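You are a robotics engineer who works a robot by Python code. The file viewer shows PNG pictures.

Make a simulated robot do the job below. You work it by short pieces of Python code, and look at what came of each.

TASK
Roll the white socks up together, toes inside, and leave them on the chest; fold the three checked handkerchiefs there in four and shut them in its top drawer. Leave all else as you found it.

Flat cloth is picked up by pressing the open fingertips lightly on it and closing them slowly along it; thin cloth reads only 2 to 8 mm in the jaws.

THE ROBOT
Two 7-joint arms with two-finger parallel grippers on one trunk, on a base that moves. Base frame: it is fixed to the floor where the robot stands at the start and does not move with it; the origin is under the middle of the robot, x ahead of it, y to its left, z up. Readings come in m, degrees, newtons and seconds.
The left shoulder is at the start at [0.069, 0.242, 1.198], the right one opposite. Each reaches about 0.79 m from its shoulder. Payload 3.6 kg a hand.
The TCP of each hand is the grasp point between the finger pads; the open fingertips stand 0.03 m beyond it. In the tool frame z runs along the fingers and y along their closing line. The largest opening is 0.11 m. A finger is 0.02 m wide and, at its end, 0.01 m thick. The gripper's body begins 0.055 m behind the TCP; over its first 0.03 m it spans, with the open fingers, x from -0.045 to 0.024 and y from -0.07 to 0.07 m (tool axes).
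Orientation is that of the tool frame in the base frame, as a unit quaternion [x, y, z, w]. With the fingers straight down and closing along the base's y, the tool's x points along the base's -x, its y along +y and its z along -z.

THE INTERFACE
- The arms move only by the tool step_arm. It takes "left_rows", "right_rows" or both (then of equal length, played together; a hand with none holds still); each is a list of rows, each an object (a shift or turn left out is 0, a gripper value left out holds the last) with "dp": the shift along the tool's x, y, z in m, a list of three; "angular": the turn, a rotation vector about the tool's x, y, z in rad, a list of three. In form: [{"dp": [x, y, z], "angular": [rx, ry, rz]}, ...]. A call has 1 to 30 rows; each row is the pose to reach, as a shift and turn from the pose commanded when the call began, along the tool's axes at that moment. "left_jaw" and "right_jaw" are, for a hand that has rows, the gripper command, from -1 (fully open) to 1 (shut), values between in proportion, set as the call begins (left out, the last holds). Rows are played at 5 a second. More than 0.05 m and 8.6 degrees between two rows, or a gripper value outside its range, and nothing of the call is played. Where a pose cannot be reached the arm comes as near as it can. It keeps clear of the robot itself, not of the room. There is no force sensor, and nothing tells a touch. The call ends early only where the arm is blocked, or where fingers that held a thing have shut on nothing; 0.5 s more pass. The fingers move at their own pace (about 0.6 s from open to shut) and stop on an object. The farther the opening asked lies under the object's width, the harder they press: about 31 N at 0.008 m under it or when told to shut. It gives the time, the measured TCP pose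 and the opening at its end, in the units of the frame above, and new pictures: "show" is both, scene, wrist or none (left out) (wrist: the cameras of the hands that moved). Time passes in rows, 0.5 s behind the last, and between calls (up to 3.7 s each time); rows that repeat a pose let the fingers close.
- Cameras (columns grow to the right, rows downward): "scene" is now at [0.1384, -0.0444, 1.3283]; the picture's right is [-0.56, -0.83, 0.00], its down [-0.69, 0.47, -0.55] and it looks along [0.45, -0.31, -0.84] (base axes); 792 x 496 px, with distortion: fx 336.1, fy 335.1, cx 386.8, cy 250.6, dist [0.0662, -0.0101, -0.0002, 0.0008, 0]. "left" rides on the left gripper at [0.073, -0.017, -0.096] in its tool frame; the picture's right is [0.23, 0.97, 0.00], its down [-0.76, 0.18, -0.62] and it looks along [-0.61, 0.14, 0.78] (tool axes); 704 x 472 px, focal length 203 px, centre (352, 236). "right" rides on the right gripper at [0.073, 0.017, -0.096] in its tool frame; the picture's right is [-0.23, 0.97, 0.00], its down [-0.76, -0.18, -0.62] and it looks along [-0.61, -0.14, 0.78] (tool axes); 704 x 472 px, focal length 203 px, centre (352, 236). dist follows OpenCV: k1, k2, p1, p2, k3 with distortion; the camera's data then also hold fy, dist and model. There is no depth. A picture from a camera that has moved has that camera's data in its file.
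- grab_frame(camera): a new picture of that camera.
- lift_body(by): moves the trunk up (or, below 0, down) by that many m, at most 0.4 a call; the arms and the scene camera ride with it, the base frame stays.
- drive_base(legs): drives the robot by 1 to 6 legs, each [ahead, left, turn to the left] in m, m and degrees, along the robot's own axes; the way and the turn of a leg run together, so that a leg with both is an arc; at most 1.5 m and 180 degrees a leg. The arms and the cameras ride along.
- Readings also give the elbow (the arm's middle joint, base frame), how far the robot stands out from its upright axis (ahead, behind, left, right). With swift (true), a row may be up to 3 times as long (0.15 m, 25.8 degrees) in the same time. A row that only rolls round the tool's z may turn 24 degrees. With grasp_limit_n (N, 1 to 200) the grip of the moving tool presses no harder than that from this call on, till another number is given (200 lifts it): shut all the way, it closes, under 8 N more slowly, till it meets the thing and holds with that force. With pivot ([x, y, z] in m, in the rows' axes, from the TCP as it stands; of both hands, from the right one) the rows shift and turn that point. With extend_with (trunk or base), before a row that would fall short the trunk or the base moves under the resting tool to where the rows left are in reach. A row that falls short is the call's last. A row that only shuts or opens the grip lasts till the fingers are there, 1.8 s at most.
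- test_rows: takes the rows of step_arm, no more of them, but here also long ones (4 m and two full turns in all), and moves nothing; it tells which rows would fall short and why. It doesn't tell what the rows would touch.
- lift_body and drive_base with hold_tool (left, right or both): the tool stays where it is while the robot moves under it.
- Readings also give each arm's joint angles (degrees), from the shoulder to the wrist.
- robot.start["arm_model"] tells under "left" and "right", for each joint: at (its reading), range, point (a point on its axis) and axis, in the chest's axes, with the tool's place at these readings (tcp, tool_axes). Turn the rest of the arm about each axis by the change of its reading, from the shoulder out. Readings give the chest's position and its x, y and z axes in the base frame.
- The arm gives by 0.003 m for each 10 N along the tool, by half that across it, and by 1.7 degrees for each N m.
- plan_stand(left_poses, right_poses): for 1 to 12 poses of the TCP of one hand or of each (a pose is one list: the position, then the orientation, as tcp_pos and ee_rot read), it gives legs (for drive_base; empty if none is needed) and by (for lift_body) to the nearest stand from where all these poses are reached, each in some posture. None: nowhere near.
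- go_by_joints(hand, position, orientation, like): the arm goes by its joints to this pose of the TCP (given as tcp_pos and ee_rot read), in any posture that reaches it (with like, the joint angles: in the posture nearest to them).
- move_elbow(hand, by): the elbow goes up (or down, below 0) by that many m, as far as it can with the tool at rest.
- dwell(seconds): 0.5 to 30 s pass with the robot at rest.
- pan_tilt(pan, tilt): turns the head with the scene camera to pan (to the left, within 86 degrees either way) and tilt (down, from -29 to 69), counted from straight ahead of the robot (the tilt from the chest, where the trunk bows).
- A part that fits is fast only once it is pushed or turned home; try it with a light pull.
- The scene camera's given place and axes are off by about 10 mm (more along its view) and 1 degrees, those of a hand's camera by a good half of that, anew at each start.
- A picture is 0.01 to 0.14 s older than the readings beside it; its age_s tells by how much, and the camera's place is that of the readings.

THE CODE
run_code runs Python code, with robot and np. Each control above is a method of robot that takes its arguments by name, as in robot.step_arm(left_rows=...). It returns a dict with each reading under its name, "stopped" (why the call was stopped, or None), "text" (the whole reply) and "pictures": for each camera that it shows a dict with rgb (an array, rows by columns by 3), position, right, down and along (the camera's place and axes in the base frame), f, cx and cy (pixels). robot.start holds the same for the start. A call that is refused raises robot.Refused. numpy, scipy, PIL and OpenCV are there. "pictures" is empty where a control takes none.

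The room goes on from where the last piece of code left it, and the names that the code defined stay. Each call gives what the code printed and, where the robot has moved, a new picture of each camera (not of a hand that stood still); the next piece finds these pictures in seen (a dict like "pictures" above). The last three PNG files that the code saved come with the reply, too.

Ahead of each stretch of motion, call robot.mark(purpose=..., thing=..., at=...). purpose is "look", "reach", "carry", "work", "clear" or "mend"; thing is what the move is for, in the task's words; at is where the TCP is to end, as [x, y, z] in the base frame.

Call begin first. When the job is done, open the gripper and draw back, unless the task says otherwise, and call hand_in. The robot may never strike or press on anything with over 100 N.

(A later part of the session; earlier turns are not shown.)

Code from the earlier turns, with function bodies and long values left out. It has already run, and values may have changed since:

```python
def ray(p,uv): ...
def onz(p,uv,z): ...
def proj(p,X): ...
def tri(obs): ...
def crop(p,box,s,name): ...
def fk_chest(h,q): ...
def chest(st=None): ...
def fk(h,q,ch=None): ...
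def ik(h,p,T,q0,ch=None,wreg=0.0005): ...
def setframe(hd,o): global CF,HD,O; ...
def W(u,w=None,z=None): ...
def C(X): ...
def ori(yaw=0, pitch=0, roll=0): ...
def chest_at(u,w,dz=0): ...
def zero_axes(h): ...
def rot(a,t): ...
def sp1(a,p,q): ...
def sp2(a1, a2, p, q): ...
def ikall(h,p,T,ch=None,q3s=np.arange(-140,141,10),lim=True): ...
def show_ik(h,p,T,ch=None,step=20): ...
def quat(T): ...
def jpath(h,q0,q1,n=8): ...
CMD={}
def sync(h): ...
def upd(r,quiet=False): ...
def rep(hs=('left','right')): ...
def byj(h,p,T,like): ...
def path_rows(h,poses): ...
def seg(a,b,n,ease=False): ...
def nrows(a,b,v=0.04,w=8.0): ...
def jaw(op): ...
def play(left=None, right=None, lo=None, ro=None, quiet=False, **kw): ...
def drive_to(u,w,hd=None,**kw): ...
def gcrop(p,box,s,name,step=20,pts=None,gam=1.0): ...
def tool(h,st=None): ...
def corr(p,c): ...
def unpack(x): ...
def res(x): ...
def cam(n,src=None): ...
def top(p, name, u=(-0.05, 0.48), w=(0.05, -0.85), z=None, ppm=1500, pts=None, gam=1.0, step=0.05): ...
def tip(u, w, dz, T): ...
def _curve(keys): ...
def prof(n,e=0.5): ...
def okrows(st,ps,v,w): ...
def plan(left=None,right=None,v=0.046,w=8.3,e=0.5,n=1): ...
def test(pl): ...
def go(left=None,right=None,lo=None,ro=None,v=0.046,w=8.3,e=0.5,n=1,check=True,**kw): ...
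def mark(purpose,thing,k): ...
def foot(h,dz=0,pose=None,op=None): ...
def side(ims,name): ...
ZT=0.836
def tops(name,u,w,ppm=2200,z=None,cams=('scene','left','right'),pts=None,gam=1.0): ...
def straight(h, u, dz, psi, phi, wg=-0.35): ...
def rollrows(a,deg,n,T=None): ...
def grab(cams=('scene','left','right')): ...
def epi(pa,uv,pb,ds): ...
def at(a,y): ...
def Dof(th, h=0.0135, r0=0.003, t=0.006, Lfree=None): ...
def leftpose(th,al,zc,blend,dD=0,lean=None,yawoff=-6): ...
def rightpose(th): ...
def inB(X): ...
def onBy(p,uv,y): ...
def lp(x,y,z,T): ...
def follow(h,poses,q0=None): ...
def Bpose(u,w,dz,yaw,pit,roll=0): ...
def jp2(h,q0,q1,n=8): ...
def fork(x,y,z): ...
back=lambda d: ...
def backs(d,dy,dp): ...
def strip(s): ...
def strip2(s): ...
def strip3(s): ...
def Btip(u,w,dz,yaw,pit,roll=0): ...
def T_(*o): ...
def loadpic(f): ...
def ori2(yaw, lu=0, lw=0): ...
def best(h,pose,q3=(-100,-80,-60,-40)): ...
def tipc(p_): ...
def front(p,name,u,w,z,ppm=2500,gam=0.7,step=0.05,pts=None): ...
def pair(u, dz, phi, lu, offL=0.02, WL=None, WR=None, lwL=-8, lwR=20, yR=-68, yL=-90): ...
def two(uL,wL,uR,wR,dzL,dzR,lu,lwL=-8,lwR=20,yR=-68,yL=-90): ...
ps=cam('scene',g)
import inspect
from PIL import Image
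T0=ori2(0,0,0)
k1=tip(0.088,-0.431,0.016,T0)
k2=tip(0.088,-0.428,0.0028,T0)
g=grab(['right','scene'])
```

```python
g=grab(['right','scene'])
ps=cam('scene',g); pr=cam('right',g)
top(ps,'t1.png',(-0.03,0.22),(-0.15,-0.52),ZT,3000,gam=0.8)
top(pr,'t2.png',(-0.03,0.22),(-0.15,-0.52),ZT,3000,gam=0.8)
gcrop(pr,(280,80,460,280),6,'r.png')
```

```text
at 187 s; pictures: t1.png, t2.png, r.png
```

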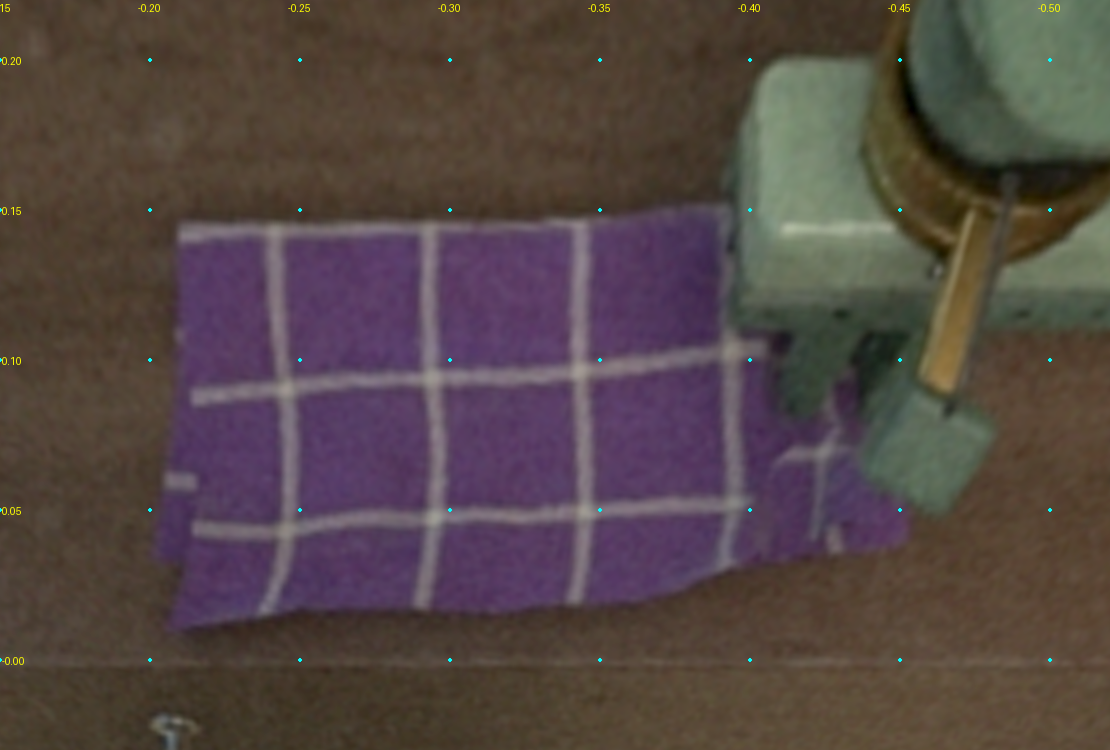

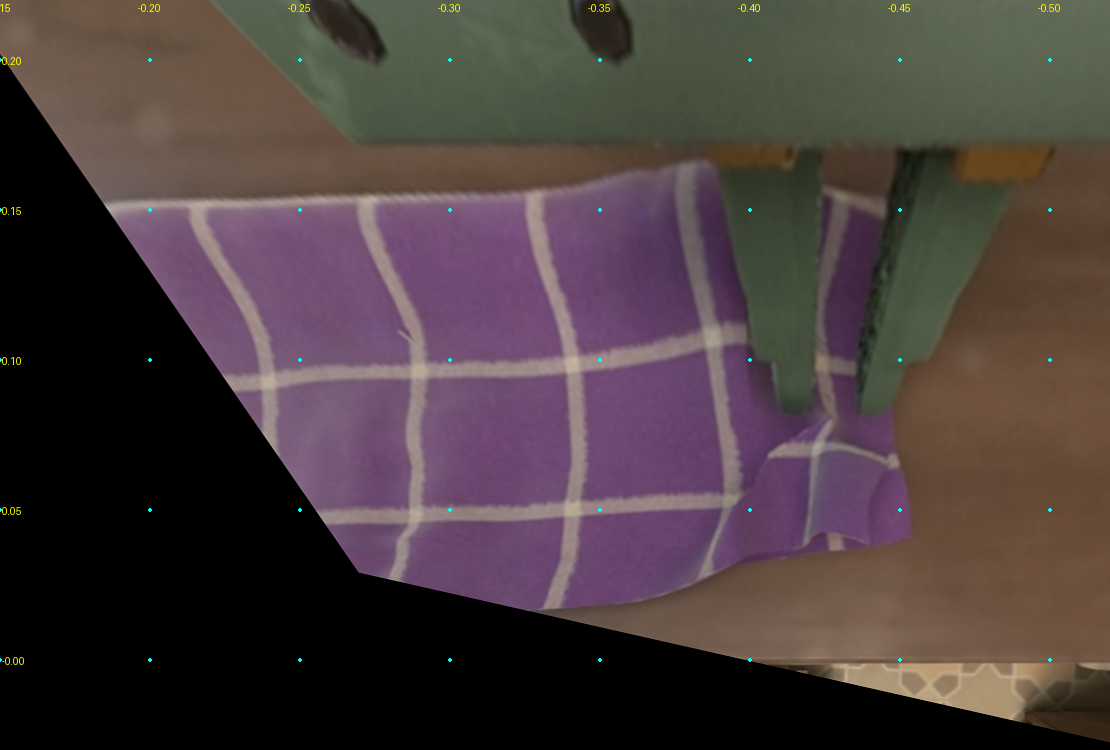

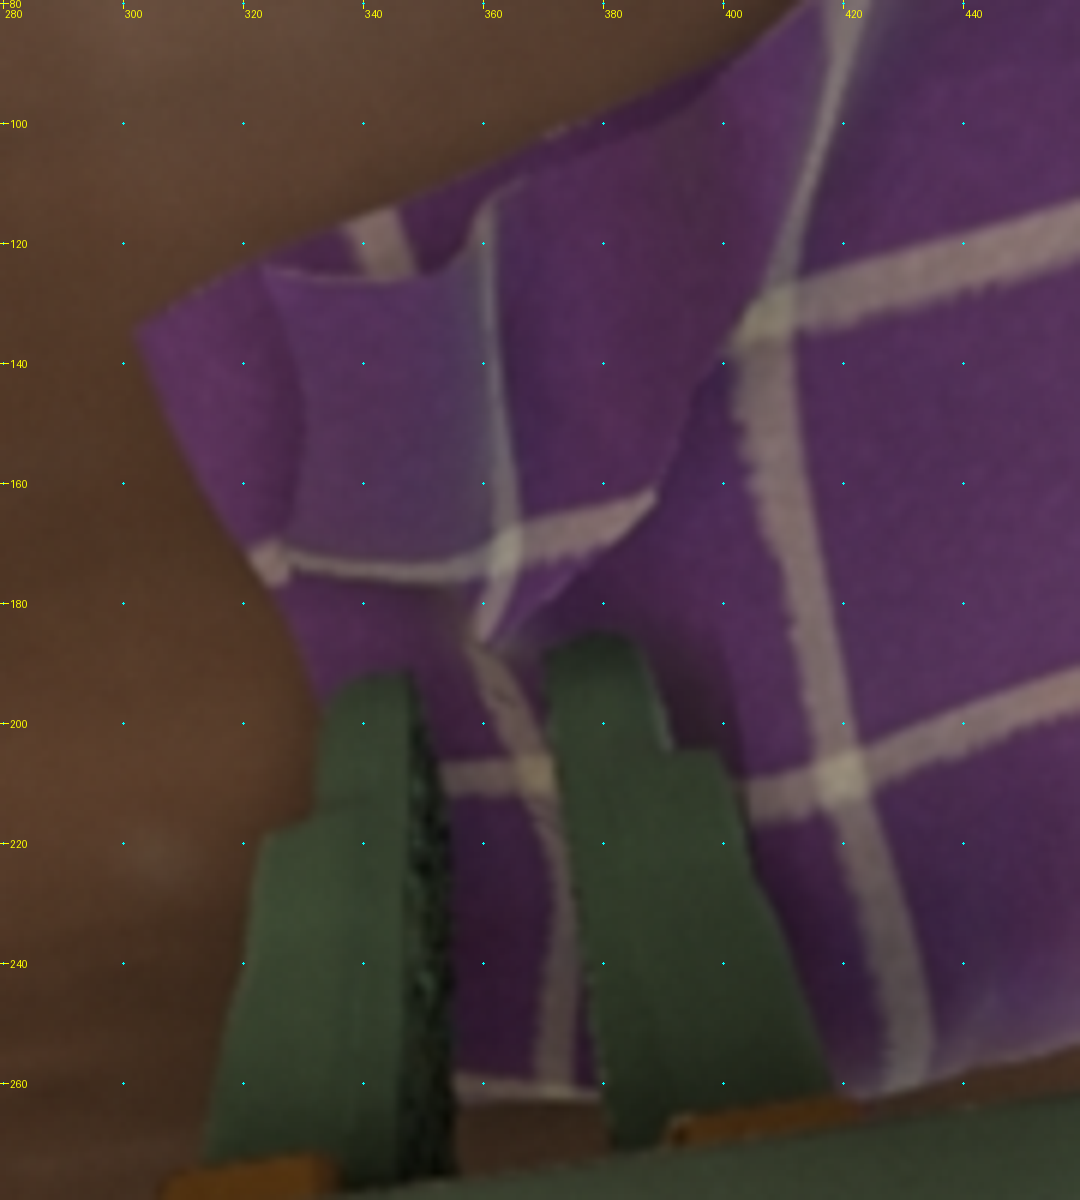

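```python
play(None,[CMD['right']]*2,ro=0.0,grasp_limit_n=20)
g=grab(['right','scene'])
pr=cam('right',g)
gcrop(pr,(280,80,460,280),6,'r.png')
```

```text
right err [0.0004 0.0001 0.0031] deg 0.4
right C [ 0.0884 -0.4279  0.8719] z [-0.  0. -1.] y [-0.01  1.    0.  ] open 0.009 q [ 61  40 -83 104  91 -98  94]
t 187.9 chest [0.1661, -0.2173, 1.261]
at 188 s; pictures: scene, right, r.png
```

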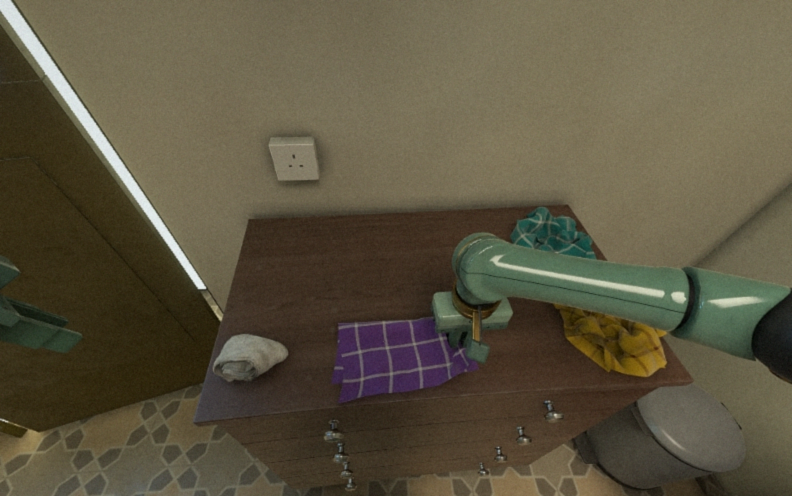

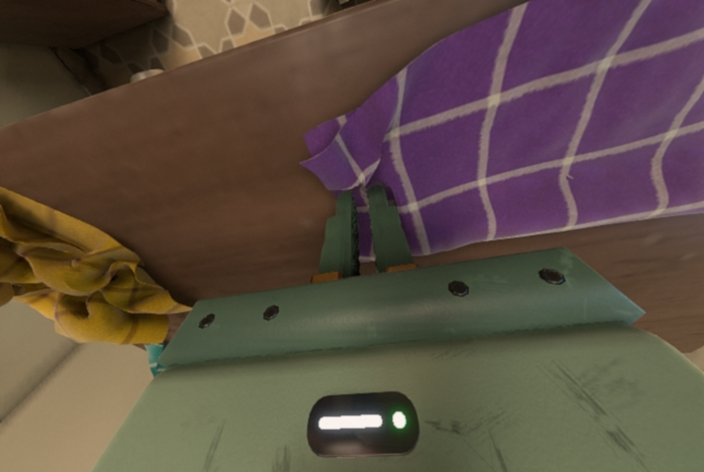

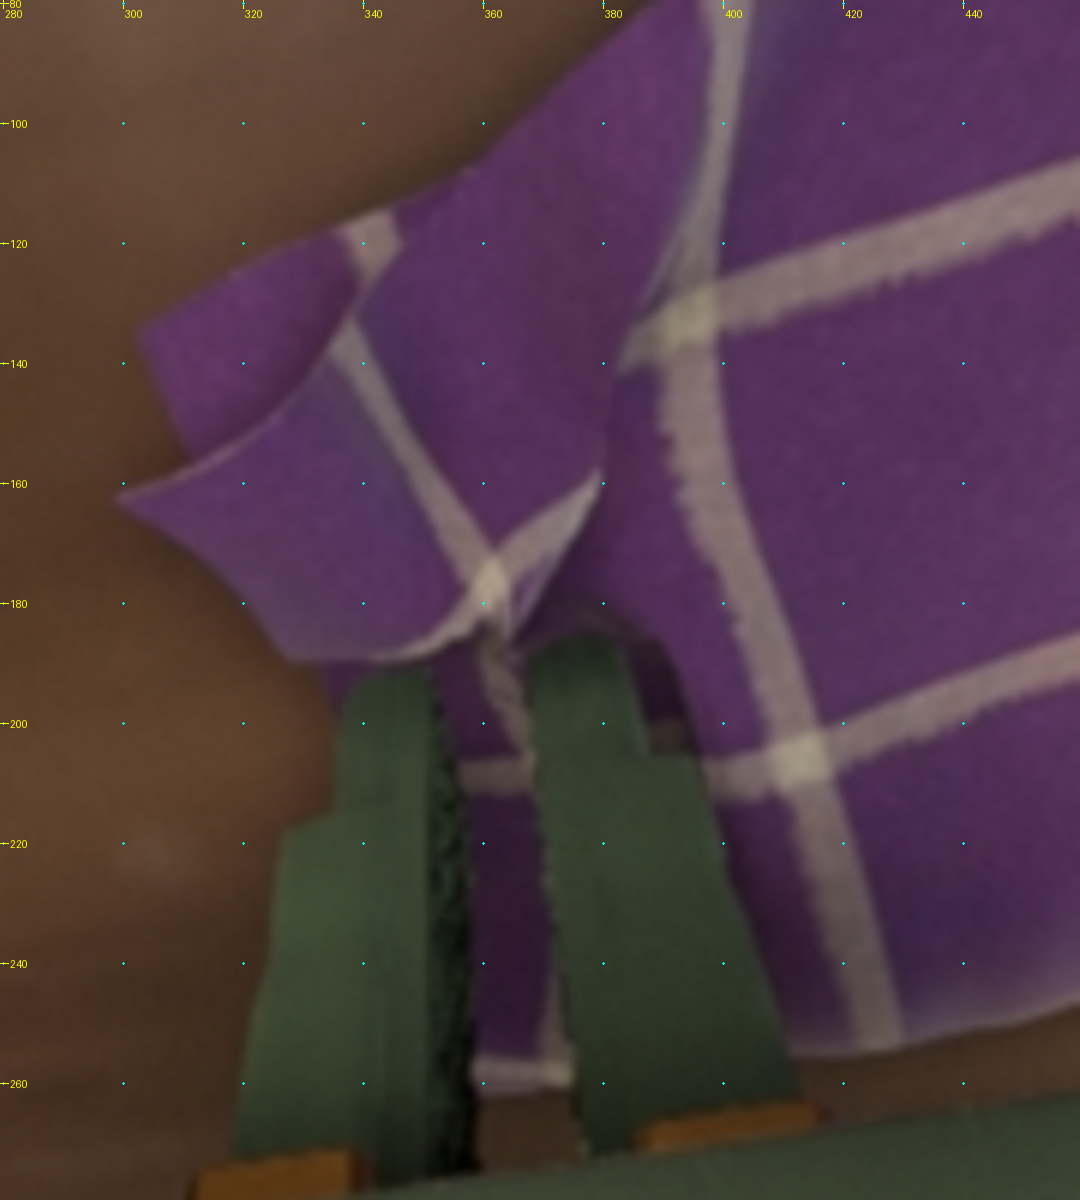

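```python
k=tip(0.088,-0.424,0.030,ori2(0,0,-4))
mark('work','purple handkerchief',tip(0.088,-0.222,0.022,ori2(0,12,-30)))
go(right=[k],v=0.007)
g=grab(['right','scene'])
ps=cam('scene',g); pr=cam('right',g)
top(ps,'t1.png',(-0.03,0.22),(-0.15,-0.52),ZT,3000,gam=0.8)
gcrop(pr,(260,80,480,280),5,'r.png')
```

```text
STOPPED: stopped in row 4 (right hand): the held thing left the tool; the commanded pose is now the measured one
right err [-0.0003 -0.0015 -0.0087] deg 1.5
clock: 188.9
left_tcp_pos: [0.564, 0.005, 1.0764]
left_ee_rot: [0.464, 0.877, -0.065, 0.103]
left_opening: 0.0217
left_joint angles: [77.1, 83.0, -70.5, 132.6, 116.7, -93.9, 36.5]
left_elbow: [0.3881, 0.2908, 1.2489]
right_tcp_pos: [0.4898, -0.4808, 0.8872]
right_ee_rot: [0.127, 0.992, -0.022, -0.002]
right_opening: 0.0
right_joint angles: [64.3, 39.0, -84.9, 105.4, 93.8, -102.2, 98.9]
right_elbow: [0.297, -0.682, 1.1279]
right joints allow a turn about the tool's z of: [70.0, -270.0]
trunk travel left (down, up): [-0.374, 0.389]
robot x, y, heading: [0.1375, -0.2106, -14.7]
stands out: [0.47, 0.3, 0.62, 0.48]
chest position: [0.1665, -0.2174, 1.2609]
chest axes: [[0.9631, -0.2539, -0.0895],
right C [ 0.0877 -0.4234  0.8872] z [ 0.   -0.04 -1.  ] y [-0.01  1.   -0.04] open 0.0 q [  64   39  -85  105   94 -102   99]
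t 188.9 chest [0.1665, -0.2174, 1.2609]
Traceback (most recent call last):
  File "code124", line 3, in <module>
    go(right=[k],v=0.007)
    ~~^^^^^^^^^^^^^^^^^^^
  File "code19", line 7, in go
    return play(pl.get('left'),pl.get('right'),lo,ro,**kw)
  File "code10", line 41, in play
    rep(tuple(Ps)); raise RuntimeError('move fell short')
                    ^^^^^^^^^^^^^^^^^^^^^^^^^^^^^^^^^^^^^
RuntimeError: move fell short
at 189 s; pictures: scene, right
```

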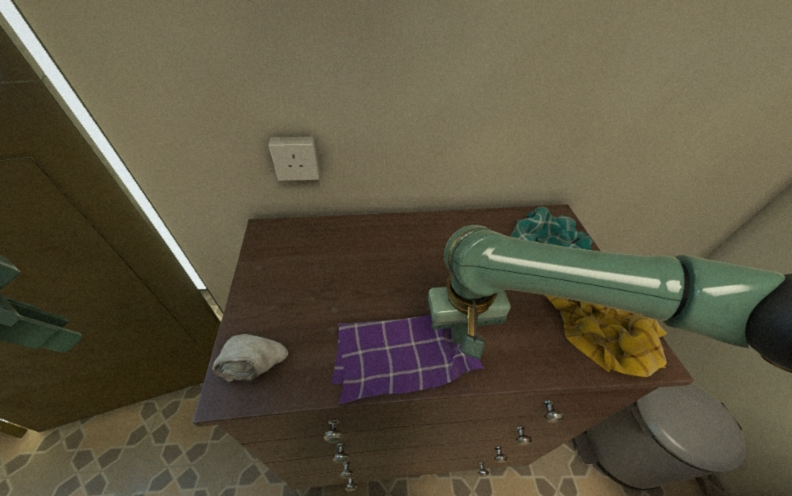

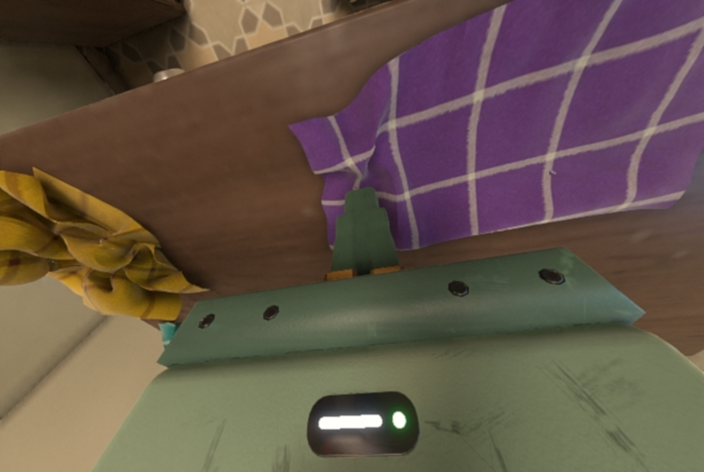

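```python
sync('right')
g=grab(['right','scene','left'])
ps=cam('scene',g); pr=cam('right',g); plf=cam('left',g)
top(ps,'t1.png',(-0.03,0.22),(-0.15,-0.52),ZT,3000,gam=0.8)
top(pr,'t2.png',(-0.03,0.22),(-0.15,-0.52),ZT,3000,gam=0.8)
gcrop(pr,(260,40,520,280),5,'r.png')
```

```text
at 189 s; pictures: t1.png, t2.png, r.png
```

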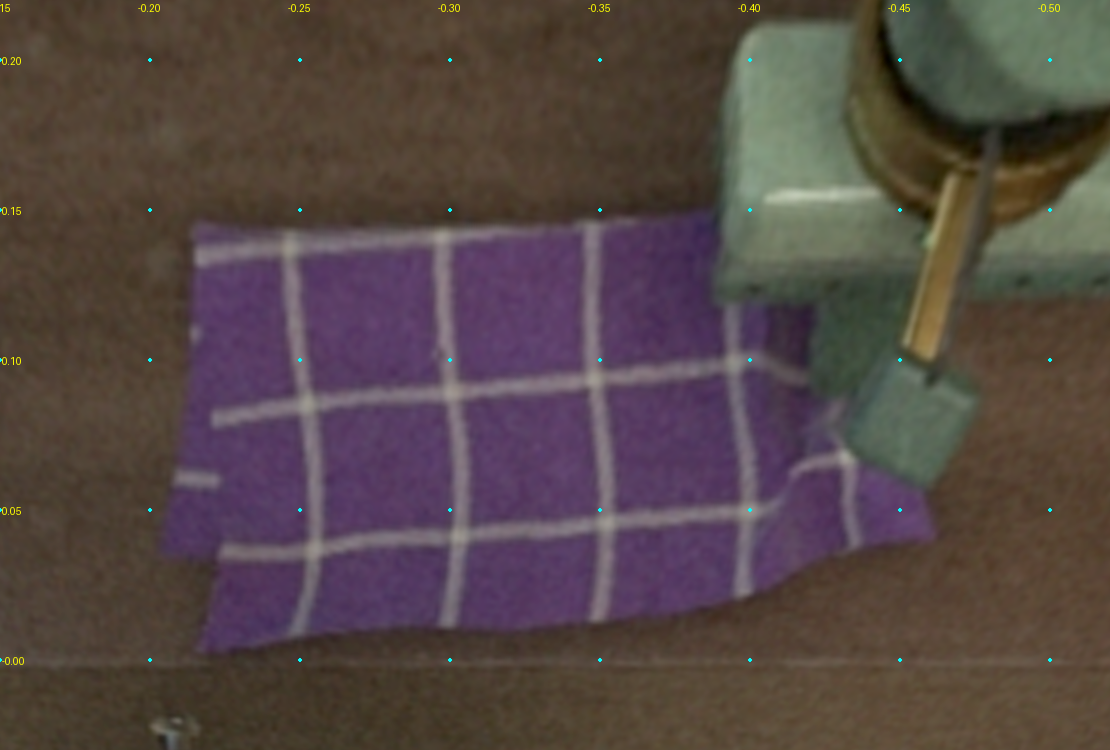

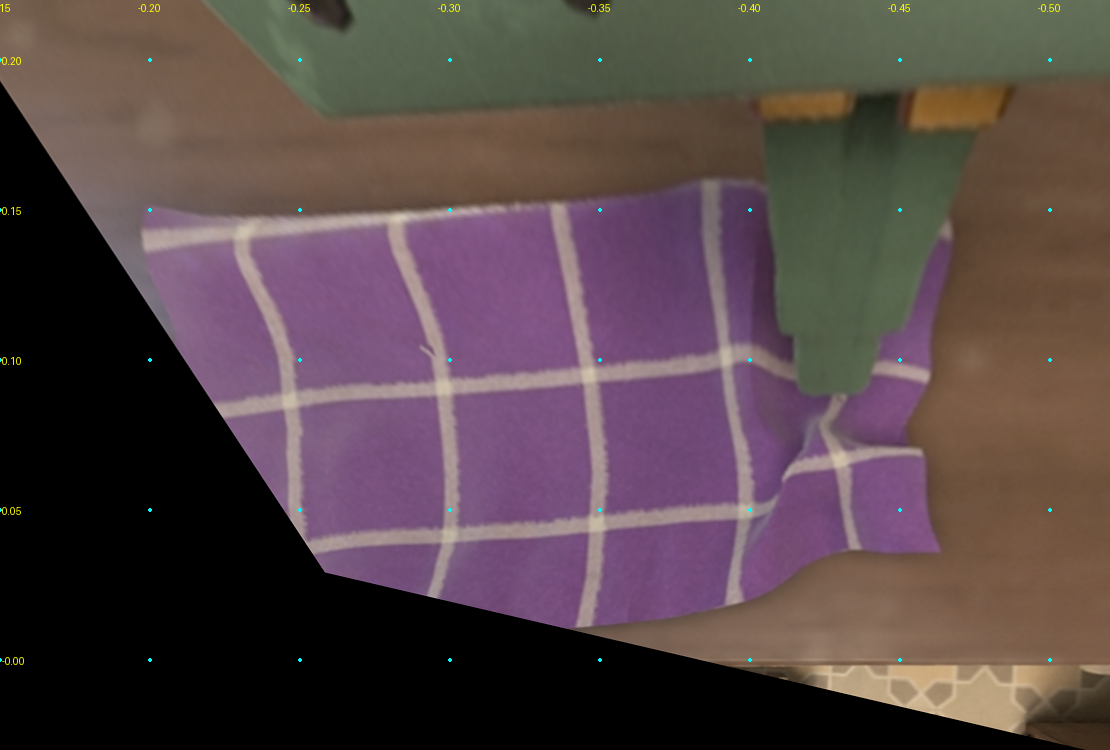

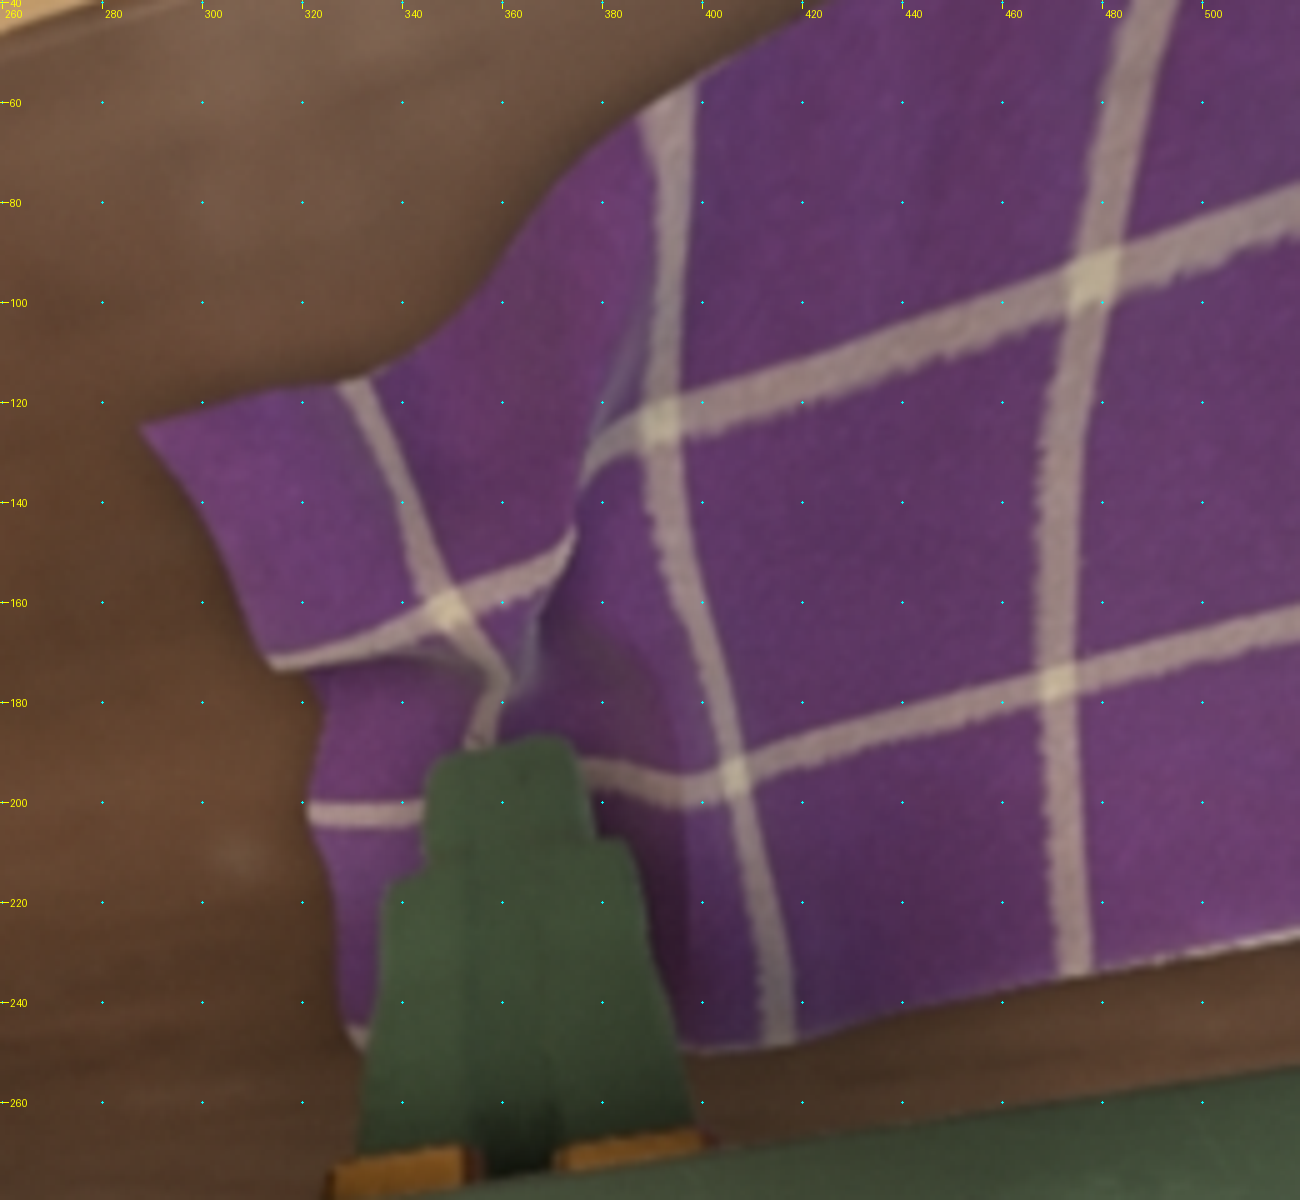

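```python
print(type(CMD['right'][1]), np.round(CMD['right'][1],3) if not hasattr(CMD['right'][1],'as_matrix') else CMD['right'][1].as_matrix())
print(ori2(0,0,0))
print(best('left',tip(0.0,-0.225,0.0,ori2(-90,55,-20))))
am=robot.start['arm_model']
print(am['left'])
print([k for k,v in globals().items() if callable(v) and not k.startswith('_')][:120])
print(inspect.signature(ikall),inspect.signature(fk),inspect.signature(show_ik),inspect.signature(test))
```

```text
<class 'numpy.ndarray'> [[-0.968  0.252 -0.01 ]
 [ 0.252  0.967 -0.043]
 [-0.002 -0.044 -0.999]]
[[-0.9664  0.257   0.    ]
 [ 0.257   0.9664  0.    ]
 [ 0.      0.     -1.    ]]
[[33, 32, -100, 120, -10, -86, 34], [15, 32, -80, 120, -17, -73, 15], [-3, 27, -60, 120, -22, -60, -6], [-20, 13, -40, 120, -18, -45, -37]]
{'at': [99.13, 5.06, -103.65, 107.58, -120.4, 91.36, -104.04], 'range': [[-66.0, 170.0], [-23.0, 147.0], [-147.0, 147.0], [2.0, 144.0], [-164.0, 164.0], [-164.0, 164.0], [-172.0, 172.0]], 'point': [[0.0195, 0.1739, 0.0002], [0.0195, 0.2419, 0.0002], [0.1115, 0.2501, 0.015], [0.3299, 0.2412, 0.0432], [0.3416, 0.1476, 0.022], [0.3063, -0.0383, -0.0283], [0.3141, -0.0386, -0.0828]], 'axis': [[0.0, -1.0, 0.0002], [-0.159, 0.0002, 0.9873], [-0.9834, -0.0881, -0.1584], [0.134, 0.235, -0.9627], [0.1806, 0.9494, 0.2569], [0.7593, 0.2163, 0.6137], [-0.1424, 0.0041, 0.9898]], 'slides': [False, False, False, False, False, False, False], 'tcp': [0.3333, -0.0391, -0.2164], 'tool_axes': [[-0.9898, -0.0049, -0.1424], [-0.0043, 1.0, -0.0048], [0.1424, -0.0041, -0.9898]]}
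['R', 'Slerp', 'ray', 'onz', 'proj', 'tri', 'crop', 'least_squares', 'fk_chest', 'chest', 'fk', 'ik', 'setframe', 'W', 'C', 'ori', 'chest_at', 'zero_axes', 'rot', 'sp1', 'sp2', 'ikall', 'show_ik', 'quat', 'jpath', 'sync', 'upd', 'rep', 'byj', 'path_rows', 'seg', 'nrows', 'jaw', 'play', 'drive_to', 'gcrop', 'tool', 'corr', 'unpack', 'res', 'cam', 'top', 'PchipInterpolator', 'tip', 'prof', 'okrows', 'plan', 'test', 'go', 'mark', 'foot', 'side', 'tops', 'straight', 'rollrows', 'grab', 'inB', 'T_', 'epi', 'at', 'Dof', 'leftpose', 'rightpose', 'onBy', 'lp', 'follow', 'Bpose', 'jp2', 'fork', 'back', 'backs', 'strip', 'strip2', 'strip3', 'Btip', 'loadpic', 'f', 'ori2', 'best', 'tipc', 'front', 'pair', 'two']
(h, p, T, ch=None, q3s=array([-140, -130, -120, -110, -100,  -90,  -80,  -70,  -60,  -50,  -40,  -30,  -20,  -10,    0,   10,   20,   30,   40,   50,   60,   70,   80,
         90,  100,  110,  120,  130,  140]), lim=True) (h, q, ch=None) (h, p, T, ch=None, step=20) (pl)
at 189 s; pictures: none, as the robot has not moved
```

```python
RC=np.column_stack([W(1,0,0)-W(0,0,0),W(0,1,0)-W(0,0,0),[0,0,1.]]); print(RC)
def Tzy(z,y):
    z=np.array(z,float); z/=np.linalg.norm(z); y=np.array(y,float); y-=z*(y@z); y/=np.linalg.norm(y)
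    return RC@np.column_stack([np.cross(y,z),y,z])
def flat(h,lu,al):
    # fingers point to +u, lu from the vertical, turned inward by al; camera on the outer side
    s=-1 if h=='left' else 1
    d=np.array([np.cos(np.radians(al)),s*np.sin(np.radians(al)),0]); k=np.array([0,0,1.])
    z=np.sin(np.radians(lu))*d-np.cos(np.radians(lu))*k
    up=np.cos(np.radians(lu))*d+np.sin(np.radians(lu))*k
    return Tzy(z,up if h=='left' else -up)
print(np.round(flat('left',0,0)-ori(-90),3).max(), np.round(flat('right',0,0)-ori(90),3).max())
for h,w_ in (('left',-0.232),('right',-0.448)):
  for lu in (55,65):
    for al in (0,20,35,50):
        k=tip(-0.004,w_,0.006,flat(h,lu,al))
        kp=tip(-0.03,w_,0.10,flat(h,lu-20,al))
        pl=plan(**{h:[kp,k]},v=0.15,w=25)
        try: t=test(pl)
        except Exception as e: t=str(e)
        print(h,lu,al,best(h,k)[:3],str(t)[:150].replace('\n',' '))
```

```text
[[ 0.9664  0.257   0.    ]
 [-0.257   0.9664  0.    ]
 [ 0.      0.      1.    ]]
0.0 0.0
left 55 0 [[32, 17, -100, 114, 13, -125, 49], [12, 17, -80, 114, -10, -107, 22], [-8, 10, -60, 114, -30, -84, -2]] left hand would fall short: row 1, 2, 3, 4 (row 1: joint 4 at its end (1 is at the shoulder); short by 0.056 m and 6.0 degrees; the last pose is in re
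left 55 20 [[34, 29, -100, 121, -3, -95, 24], [15, 29, -80, 121, -12, -83, 3], [-4, 23, -60, 121, -19, -68, -19]] left hand would fall short: row 1, 2, 3, 4, 5 (row 1: joint 4 at its end (1 is at the shoulder); short by 0.023 m and 3.0 degrees; the last pose is in
left 55 35 [[37, 37, -100, 123, -8, -73, 8], [19, 37, -80, 123, -9, -64, -11], [1, 31, -60, 123, -7, -55, -33]] left hand would fall short: row 1, 2, 3, 4, 5, 6 (row 1: joint 4 at its end (1 is at the shoulder); short by 0.006 m and 1.0 degrees; another posture 
left 55 50 [[42, 43, -100, 123, -8, -50, -8], [24, 43, -80, 123, -1, -45, -29], [7, 38, -60, 123, 10, -43, -54]] left hand would fall short: row 1, 2, 3, 4, 5, 6 (row 1: joint 4 at its end (1 is at the shoulder); short by 0.005 m and 1.0 degrees; another posture 
left 65 0 [[27, 17, -100, 108, -5, -121, 47], [8, 17, -80, 108, -28, -99, 24], [-11, 10, -60, 108, -49, -75, 6]] left hand would fall short: row 1, 2, 3, 4 (row 1: joint 4 at its end (1 is at the shoulder); short by 0.066 m and 9.0 degrees; the last pose is in re
left 65 20 [[28, 29, -100, 116, -21, -90, 27], [10, 29, -80, 116, -32, -74, 9], [-7, 24, -60, 116, -41, -56, -9]] left hand would fall short: row 1, 2, 3, 4, 5 (row 1: joint 4 at its end (1 is at the shoulder); short by 0.033 m and 5.0 degrees; another posture of 
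left 65 35 [[32, 38, -100, 118, -29, -67, 16], [15, 38, -80, 118, -32, -54, 0], [-3, 33, -60, 118, -31, -41, -22]] left hand would fall short: row 1, 2, 3, 4, 5, 6 (row 1: joint 4 at its end (1 is at the shoulder); short by 0.014 m and 2.0 degrees; another posture 
left 65 50 [[37, 44, -100, 118, -35, -43, 8], [20, 44, -80, 118, -29, -33, -13], [4, 39, -60, 118, -12, -25, -44]] left hand would fall short: row 1, 2, 3, 4, 5, 6 (row 1: joint 4 at its end (1 is at the shoulder); short by 0.011 m and 2.0 degrees; another posture 
right 55 0 [[31, 52, -100, 130, -6, -101, 44], [13, 52, -80, 130, -13, -91, 30], [-4, 48, -60, 130, -19, -81, 16]] right hand would fall short: row 3, 4, 5, 6 (row 3: joint 4 at its end (1 is at the shoulder); short by 0.011 m and 7.0 degrees; another posture of th
right 55 20 [[33, 64, -100, 130, -24, -67, 27], [15, 64, -80, 130, -25, -61, 17], [-2, 61, -60, 130, -24, -54, 6]] right hand would fall short: row 3, 4, 5, 6, 7 (row 3: joint 4 at its end (1 is at the shoulder); short by 0.004 m and 1.0 degrees; another posture of
right 55 35 [[36, 70, -100, 127, -36, -43, 19], [19, 70, -80, 127, -33, -38, 10], [2, 68, -60, 127, -28, -32, -3]] right hand would fall short: row 4, 5, 6, 7, 8 (row 4: joint 4 at its end (1 is at the shoulder); short by 0.019 m and 17.0 degrees; another posture o
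right 55 50 [[41, 73, -100, 122, -52, -20, 19], [24, 73, -80, 122, -43, -15, 4], [7, 71, -60, 122, -21, -11, -23]] right hand would fall short: row 4, 5, 6, 7, 8 (row 4: joint 4 at its end (1 is at the shoulder); short by 0.02 m and 20.0 degrees; another posture of
right 65 0 [[26, 50, -100, 124, -20, -102, 49], [9, 50, -80, 124, -30, -90, 37], [-8, 46, -60, 124, -38, -76, 24]] right hand would fall short: row 3, 4, 5, 6 (row 3: joint 4 at its end (1 is at the shoulder); short by 0.015 m and 10.0 degrees; another posture of t
right 65 20 [[28, 62, -100, 124, -42, -70, 39], [11, 62, -80, 124, -46, -61, 31], [-6, 59, -60, 124, -49, -51, 22]] right hand would fall short: row 3, 4, 5, 6, 7 (row 3: joint 4 at its end (1 is at the shoulder); short by 0.01 m and 5.0 degrees; another posture of 
right 65 35 [[32, 68, -100, 121, -60, -47, 41], [14, 68, -80, 121, -63, -39, 35], [-2, 66, -60, 121, -65, -31, 28]] right hand would fall short: row 4, 5, 6, 7, 8 (row 4: joint 4 at its end (1 is at the shoulder); short by 0.025 m and 22.0 degrees; another posture o
right 65 50 [[37, 71, -100, 116, -90, -29, 58], [20, 71, -80, 116, -98, -22, 59], [3, 69, -60, 116, -111, -15, 65]] right hand would fall short: row 4, 5, 6, 7, 8, 9 (row 4: joint 4 at its end (1 is at the shoulder); short by 0.018 m and 14.0 degrees; another postur
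at 189 s; pictures: scene
```

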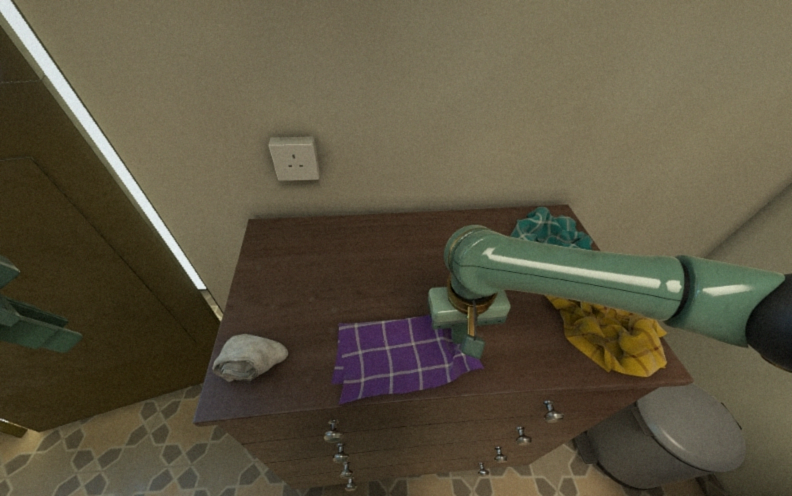

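```python
def tst(**kw):
    v=kw.pop('v',0.15); w=kw.pop('w',25)
    pl=plan(v=v,w=w,**kw)
    try: t=test(pl)
    except Exception as e: t=str(e)
    return str(t).replace('\n',' ')
for lu,al in ((55,20),(55,35),(65,20),(65,35),(65,50)):
    ks=[tip(0.06,-0.12,0.13,flat('left',15,10)),tip(-0.02,-0.20,0.04,flat('left',40,al)),tip(-0.04,-0.215,0.006,flat('left',lu,al)),tip(-0.004,-0.232,0.002,flat('left',lu,al))]
    print('L',lu,al,tst(left=ks)[:420])
for lu,al in ((55,0),(55,15),(65,0),(65,15)):
    ks=[tip(0.0,-0.41,0.04,flat('right',15,-35)),tip(-0.04,-0.448,0.006,flat('right',lu,al)),tip(-0.004,-0.448,0.002,flat('right',lu,al))]
    print('R',lu,al,tst(right=ks)[:420])
```

```text
L 55 20 left hand would fall short: row 5, 6 (row 5: the arm would meet the robot's body; short by 0.071 m and 15.0 degrees; another posture of the arm reaches the last pose; with extend_with the robot looks for a place from which the rows are in reach)
L 55 35 every row is in reach
L 65 20 left hand would fall short: row 4, 5, 6 (row 4: the arm would meet the robot's body; short by 0.023 m and 4.0 degrees; another posture of the arm reaches the last pose; with extend_with the robot looks for a place from which the rows are in reach)
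L 65 35 every row is in reach
L 65 50 every row is in reach
R 55 0 every row is in reach
R 55 15 every row is in reach
R 65 0 every row is in reach
R 65 15 every row is in reach
at 189 s; pictures: scene
```

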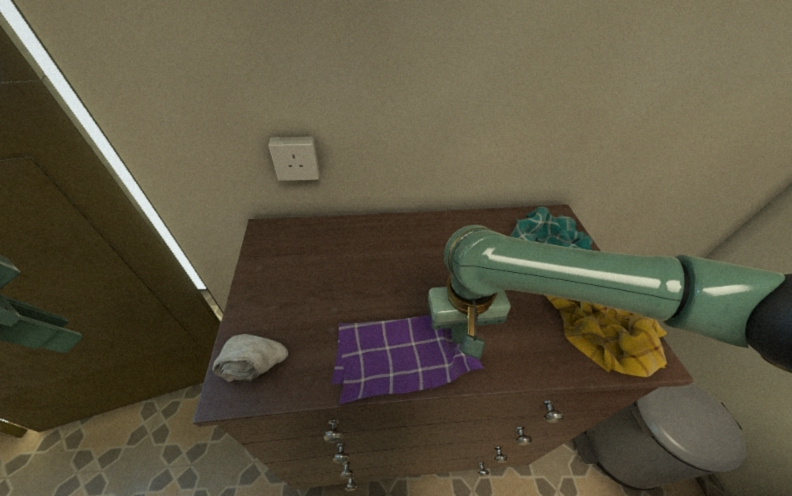

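```python
def sideL(w,dz,lw=0,lu=15,u=-0.007): return tip(u,w,dz,ori2(0,lu,lw))
def sideR(w,dz,lw=0,lu=5,u=0.218): return tip(u,w,dz,ori2(180,lu,lw))
gL=[tip(0.06,-0.12,0.13,flat('left',15,10)),tip(-0.02,-0.20,0.04,flat('left',40,35)),tip(-0.004,-0.232,0.002,flat('left',60,35))]
gR=[tip(0.05,-0.41,0.04,flat('right',5,-60)),tip(0.0,-0.41,0.04,flat('right',15,-35)),tip(-0.004,-0.448,0.002,flat('right',60,0))]
upL=[tip(0.03,-0.20,0.14,ori2(-75,20,-10)),tip(0.04,-0.17,0.28,ori2(-45,10,-10))]
upR=[tip(0.09,-0.41,0.14,ori2(105,15,0)),tip(0.19,-0.33,0.28,ori2(135,10,0))]
for nm,seq in (('to right',[(-0.17,0.27,0),(-0.30,0.16,0),(-0.47,0.04,-10),(-0.37,0.10,-10),(-0.258,0.025,-32)]),
               ('to left',[(-0.50,0.27,0),(-0.38,0.16,0),(-0.19,0.04,10),(-0.29,0.10,10),(-0.40,0.025,32)])):
    for n in range(1,len(seq)+1):
        L=gL+upL+[sideL(*s) for s in seq[:n]]; Rr=gR+upR+[sideR(*s) for s in seq[:n]]
        print(nm,seq[n-1],'L',best('left',L[-1])[:1],'R',best('right',Rr[-1])[:1])
    pl=plan(left=L,right=Rr,v=0.15,w=25); print(len(pl['left']))
    print(tst(left=L,right=Rr,v=0.2,w=30)[:900])
```

```text
to right (-0.17, 0.27, 0) L [[122, 27, -100, 138, 122, -95, 138]] R [[108, -12, -100, 46, 136, -105, -89]]
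to right (-0.3, 0.16, 0) L [[95, 1, -100, 118, 106, -107, 152]] R [[96, 13, -100, 75, 117, -94, -89]]
to right (-0.47, 0.04, -10) L [[67, -21, -100, 78, 75, -95, 132]] R [[82, 30, -100, 78, 98, -91, -99]]
to right (-0.37, 0.1, -10) L [[80, -4, -100, 108, 86, -100, 144]] R [[88, 17, -100, 76, 108, -100, -88]]
to right (-0.258, 0.025, -32) L [[59, 34, -100, 124, 46, -62, 114]] R []
19
left hand would fall short: row 11, 12, 13, 14, 15, 16 (row 11: the arm would meet the robot's body; short by 0.04 m and 4.0 degrees; another posture of the arm reaches the last pose; with extend_with the robot looks for a place from which the rows are in reach) right hand would fall short: row 16 (row 16: joint 2 at its end (1 is at the shoulder); short by 0.028 m and 4.0 degrees; the last pose is in reach with the trunk moved by -0.15 m; with extend_with the robot looks for a place from which the rows are in reach)
to left (-0.5, 0.27, 0) L [] R [[110, 42, -100, 87, 130, -105, -103]]
to left (-0.38, 0.16, 0) L [[96, -13, -100, 101, 108, -104, 148]] R [[96, 26, -100, 83, 116, -93, -94]]
to left (-0.19, 0.04, 10) L [[66, 17, -100, 120, 91, -129, 152]] R [[80, -4, -100, 51, 106, -74, -103]]
to left (-0.29, 0.1, 10) L [[80, -3, -100, 109, 108, -127, 159]] R [[88, 17, -100, 75, 110, -78, -99]]
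to left (-0.4, 0.025, 32) L [] R [[77, 37, -100, 72, 127, -53, -147]]
24
left hand would fall short: row 11, 12, 17 (row 11: joint 2 at its end (1 is at the shoulder); short by 0.046 m and 6.0 degrees; no clear posture reaches the last pose from here; it does with the base 0.0 m ahead and -0.1 to the left; it does with the tool turned by [-28.0, 7.0, -8.0] degrees about the base axes; with extend_with the robot looks for a place from which the rows are in reach) right hand would fall short: row 14, 15, 16, 17 (row 14: joint 3, 5, 7 at its end (1 is at the shoulder); short by 0.011 m and 59.0 degrees; another posture of the arm reaches the last pose; with extend_with the robot looks for a place from which the rows are in reach)
at 189 s; pictures: scene
```

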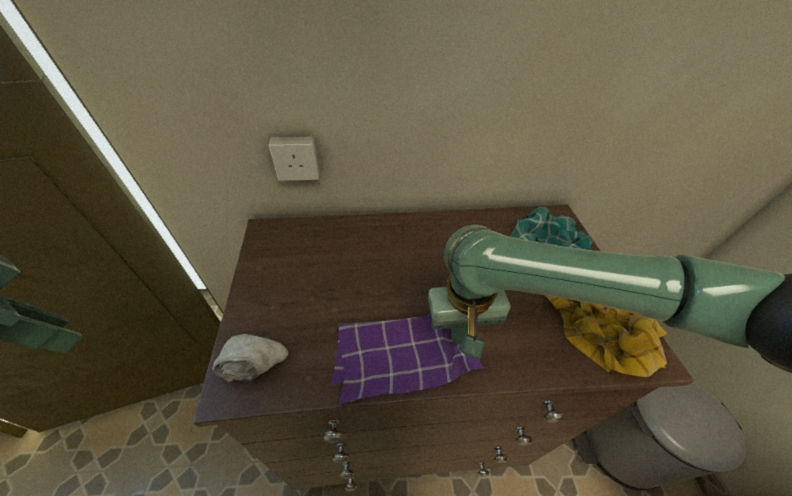

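```python
def tst(**kw):
    v=kw.pop('v',0.15); w=kw.pop('w',25)
    pl=plan(v=v,w=w,**kw)
    try: t=test(pl)
    except Exception as e: t=str(e)
    return str(t).replace('\n',' ')
pre=[tip(0.04,-0.10,0.24,ori2(-30,5,-10))]
for lu in (15,5,-5):
  for s in [(-0.22,0.27,0),(-0.27,0.24,-10),(-0.35,0.17,-20),(-0.42,0.13,-30),(-0.46,0.11,-30),(-0.46,0.11,-40),(-0.40,0.07,-30),(-0.36,0.025,-32)]:
    t=tst(left=pre+[sideL(*s,lu=lu)],v=0.06,w=12)
    print(lu,s,t[:130])
```

```text
15 (-0.22, 0.27, 0) every row is in reach
15 (-0.27, 0.24, -10) left hand would fall short: row 7 (row 7: the arm would meet the robot's body; short by 0.013 m and 2.0 degrees; the last pose is 
15 (-0.35, 0.17, -20) every row is in reach
15 (-0.42, 0.13, -30) every row is in reach
15 (-0.46, 0.11, -30) every row is in reach
15 (-0.46, 0.11, -40) every row is in reach
15 (-0.4, 0.07, -30) every row is in reach
15 (-0.36, 0.025, -32) every row is in reach
5 (-0.22, 0.27, 0) every row is in reach
5 (-0.27, 0.24, -10) every row is in reach
5 (-0.35, 0.17, -20) every row is in reach
5 (-0.42, 0.13, -30) every row is in reach
5 (-0.46, 0.11, -30) every row is in reach
5 (-0.46, 0.11, -40) every row is in reach
5 (-0.4, 0.07, -30) every row is in reach
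5 (-0.36, 0.025, -32) every row is in reach
-5 (-0.22, 0.27, 0) every row is in reach
-5 (-0.27, 0.24, -10) every row is in reach
-5 (-0.35, 0.17, -20) every row is in reach
-5 (-0.42, 0.13, -30) every row is in reach
-5 (-0.46, 0.11, -30) left hand would fall short: row 10, 11 (row 10: the arm would meet the other arm; short by 0.036 m and 3.0 degrees; the last pose 
-5 (-0.46, 0.11, -40) every row is in reach
-5 (-0.4, 0.07, -30) every row is in reach
-5 (-0.36, 0.025, -32) every row is in reach
at 189 s; pictures: scene
```

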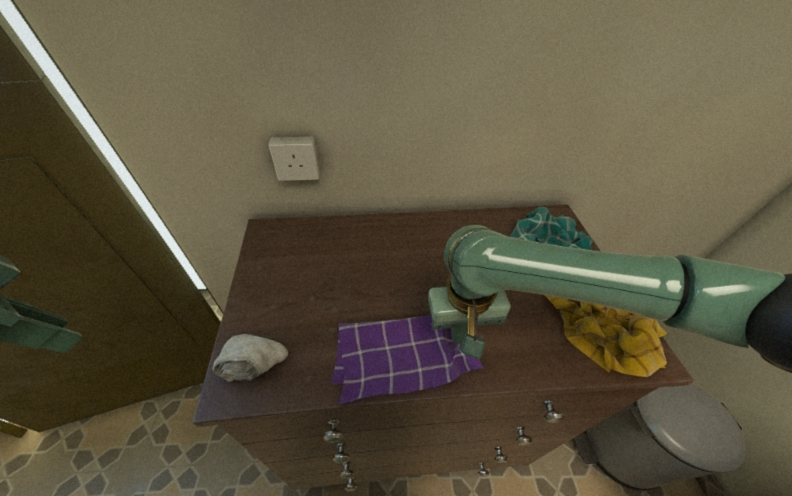

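```python
seq=[(-0.22,0.27,0),(-0.27,0.225,-10),(-0.36,0.165,-20),(-0.44,0.125,-28),(-0.47,0.105,-30),(-0.41,0.075,-30),(-0.36,0.025,-32)]
L=gL+upL+[sideL(*s,lu=8) for s in seq]; Rr=gR+upR+[sideR(*s,lu=8) for s in seq]
for l,r in zip(L,Rr): print(best('left',l)[:2],best('right',r)[:2])
pl=plan(left=L,right=Rr,v=0.1,w=16); print(len(pl['left']))
print(tst(left=L,right=Rr,v=0.1,w=16)[:900])
```

```text
[[88, 41, -100, 130, 91, -96, 22], [70, 41, -80, 130, 94, -114, 22]] [[76, 39, -100, 116, 93, -98, 82], [59, 39, -80, 116, 94, -115, 83]]
[[47, 40, -100, 136, 25, -89, 6], [28, 40, -80, 136, 24, -88, -11]] [[67, 38, -100, 130, 83, -116, 79], [49, 38, -80, 130, 85, -132, 77]]
[[34, 37, -100, 120, -19, -69, 12], [16, 37, -80, 120, -21, -58, -6]] [[28, 51, -100, 126, -14, -101, 46], [10, 51, -80, 126, -22, -90, 33]]
[[86, 30, -100, 135, 82, -98, 61], [65, 30, -80, 135, 86, -118, 59]] [[91, 44, -100, 126, 94, -96, 10], [73, 44, -80, 126, 96, -112, 11]]
[[119, 37, -100, 129, 122, -85, 71], [100, 37, -80, 129, 125, -107, 81]] [[112, 22, -100, 92, 127, -99, -36], [98, 22, -80, 92, 124, -120, -26]]
[[122, 18, -100, 127, 129, -91, 133], [99, 18, -80, 127, 135, -123, 151]] [[109, 0, -100, 64, 131, -101, -85], [97, 0, -80, 64, 120, -119, -76]]
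[[111, 15, -100, 126, 112, -83, 135], [87, 15, -80, 126, 116, -115, 146]] [[103, 3, -100, 68, 125, -109, -79], [91, 3, -80, 68, 117, -129, -70]]
[[95, 5, -100, 116, 92, -78, 136], [70, 5, -80, 116, 92, -109, 137]] [[95, 12, -100, 76, 116, -117, -75], [82, 12, -80, 76, 111, -138, -67]]
[[83, -3, -100, 103, 78, -71, 131], [59, -3, -80, 103, 75, -97, 124]] [[89, 19, -100, 79, 108, -122, -74], [76, 19, -80, 79, 104, -141, -69]]
[[78, -7, -100, 96, 74, -68, 128], [55, -7, -80, 96, 68, -92, 119]] [[86, 22, -100, 79, 104, -121, -76], [73, 22, -80, 79, 99, -138, -72]]
[[72, 4, -100, 106, 68, -69, 127], [50, 4, -80, 106, 66, -90, 116]] [[82, 11, -100, 69, 102, -120, -75], [70, 11, -80, 69, 94, -136, -73]]
[[63, 15, -100, 109, 58, -63, 119], [44, 15, -80, 109, 59, -79, 106]] [[75, -3, -100, 50, 95, -115, -80], [66, -3, -80, 50, 80, -126, -81]]
27
every row is in reach
at 189 s; pictures: scene
```

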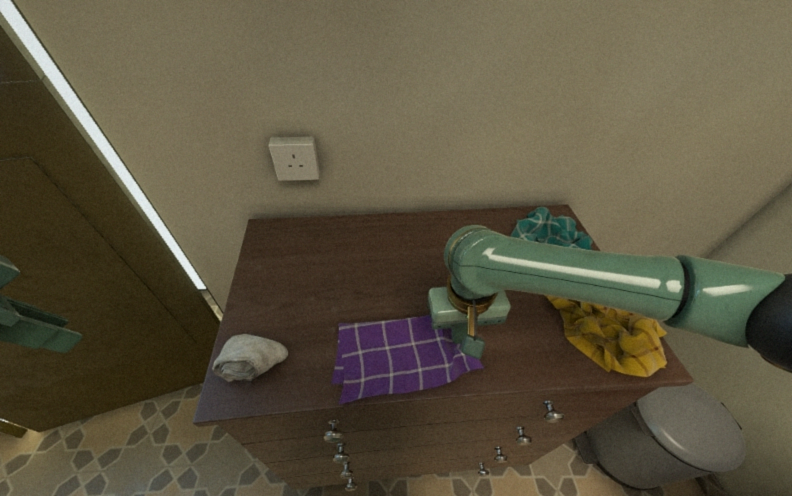

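```python
T0=ori2(0,0,0)
k1=tip(0.095,-0.382,0.018,T0); k2=tip(0.085,-0.382,0.010,T0); k3=tip(0.048,-0.382,0.009,T0)
mark('mend','purple handkerchief',k3)
go(right=[k1],ro=0.10,v=0.02,grasp_limit_n=25)
go(right=[k2,k3],v=0.012)
g=grab(['right','scene'])
ps=cam('scene',g); pr=cam('right',g)
top(ps,'t1.png',(-0.06,0.20),(-0.15,-0.52),ZT,3000,gam=0.8)
top(pr,'t2.png',(-0.06,0.20),(-0.15,-0.52),ZT,3000,gam=0.8)
```

```text
right err [ 0.     -0.0003  0.    ] deg 0.4
right C [ 0.095  -0.3823  0.884 ] z [ 0. -0. -1.] y [-0.  1. -0.] open 0.0998 q [  64   33  -85  101   93 -101  100]
t 190.1 chest [0.1664, -0.2177, 1.261]
right err [-0.0002 -0.0002  0.0001] deg 0.4
right C [ 0.0478 -0.3822  0.8751] z [ 0. -0. -1.] y [-0.  1. -0.] open 0.0998 q [  62   36  -87  111   90 -101  107]
t 191.5 chest [0.1663, -0.2176, 1.261]
at 192 s; pictures: scene, right, t1.png, t2.png
```

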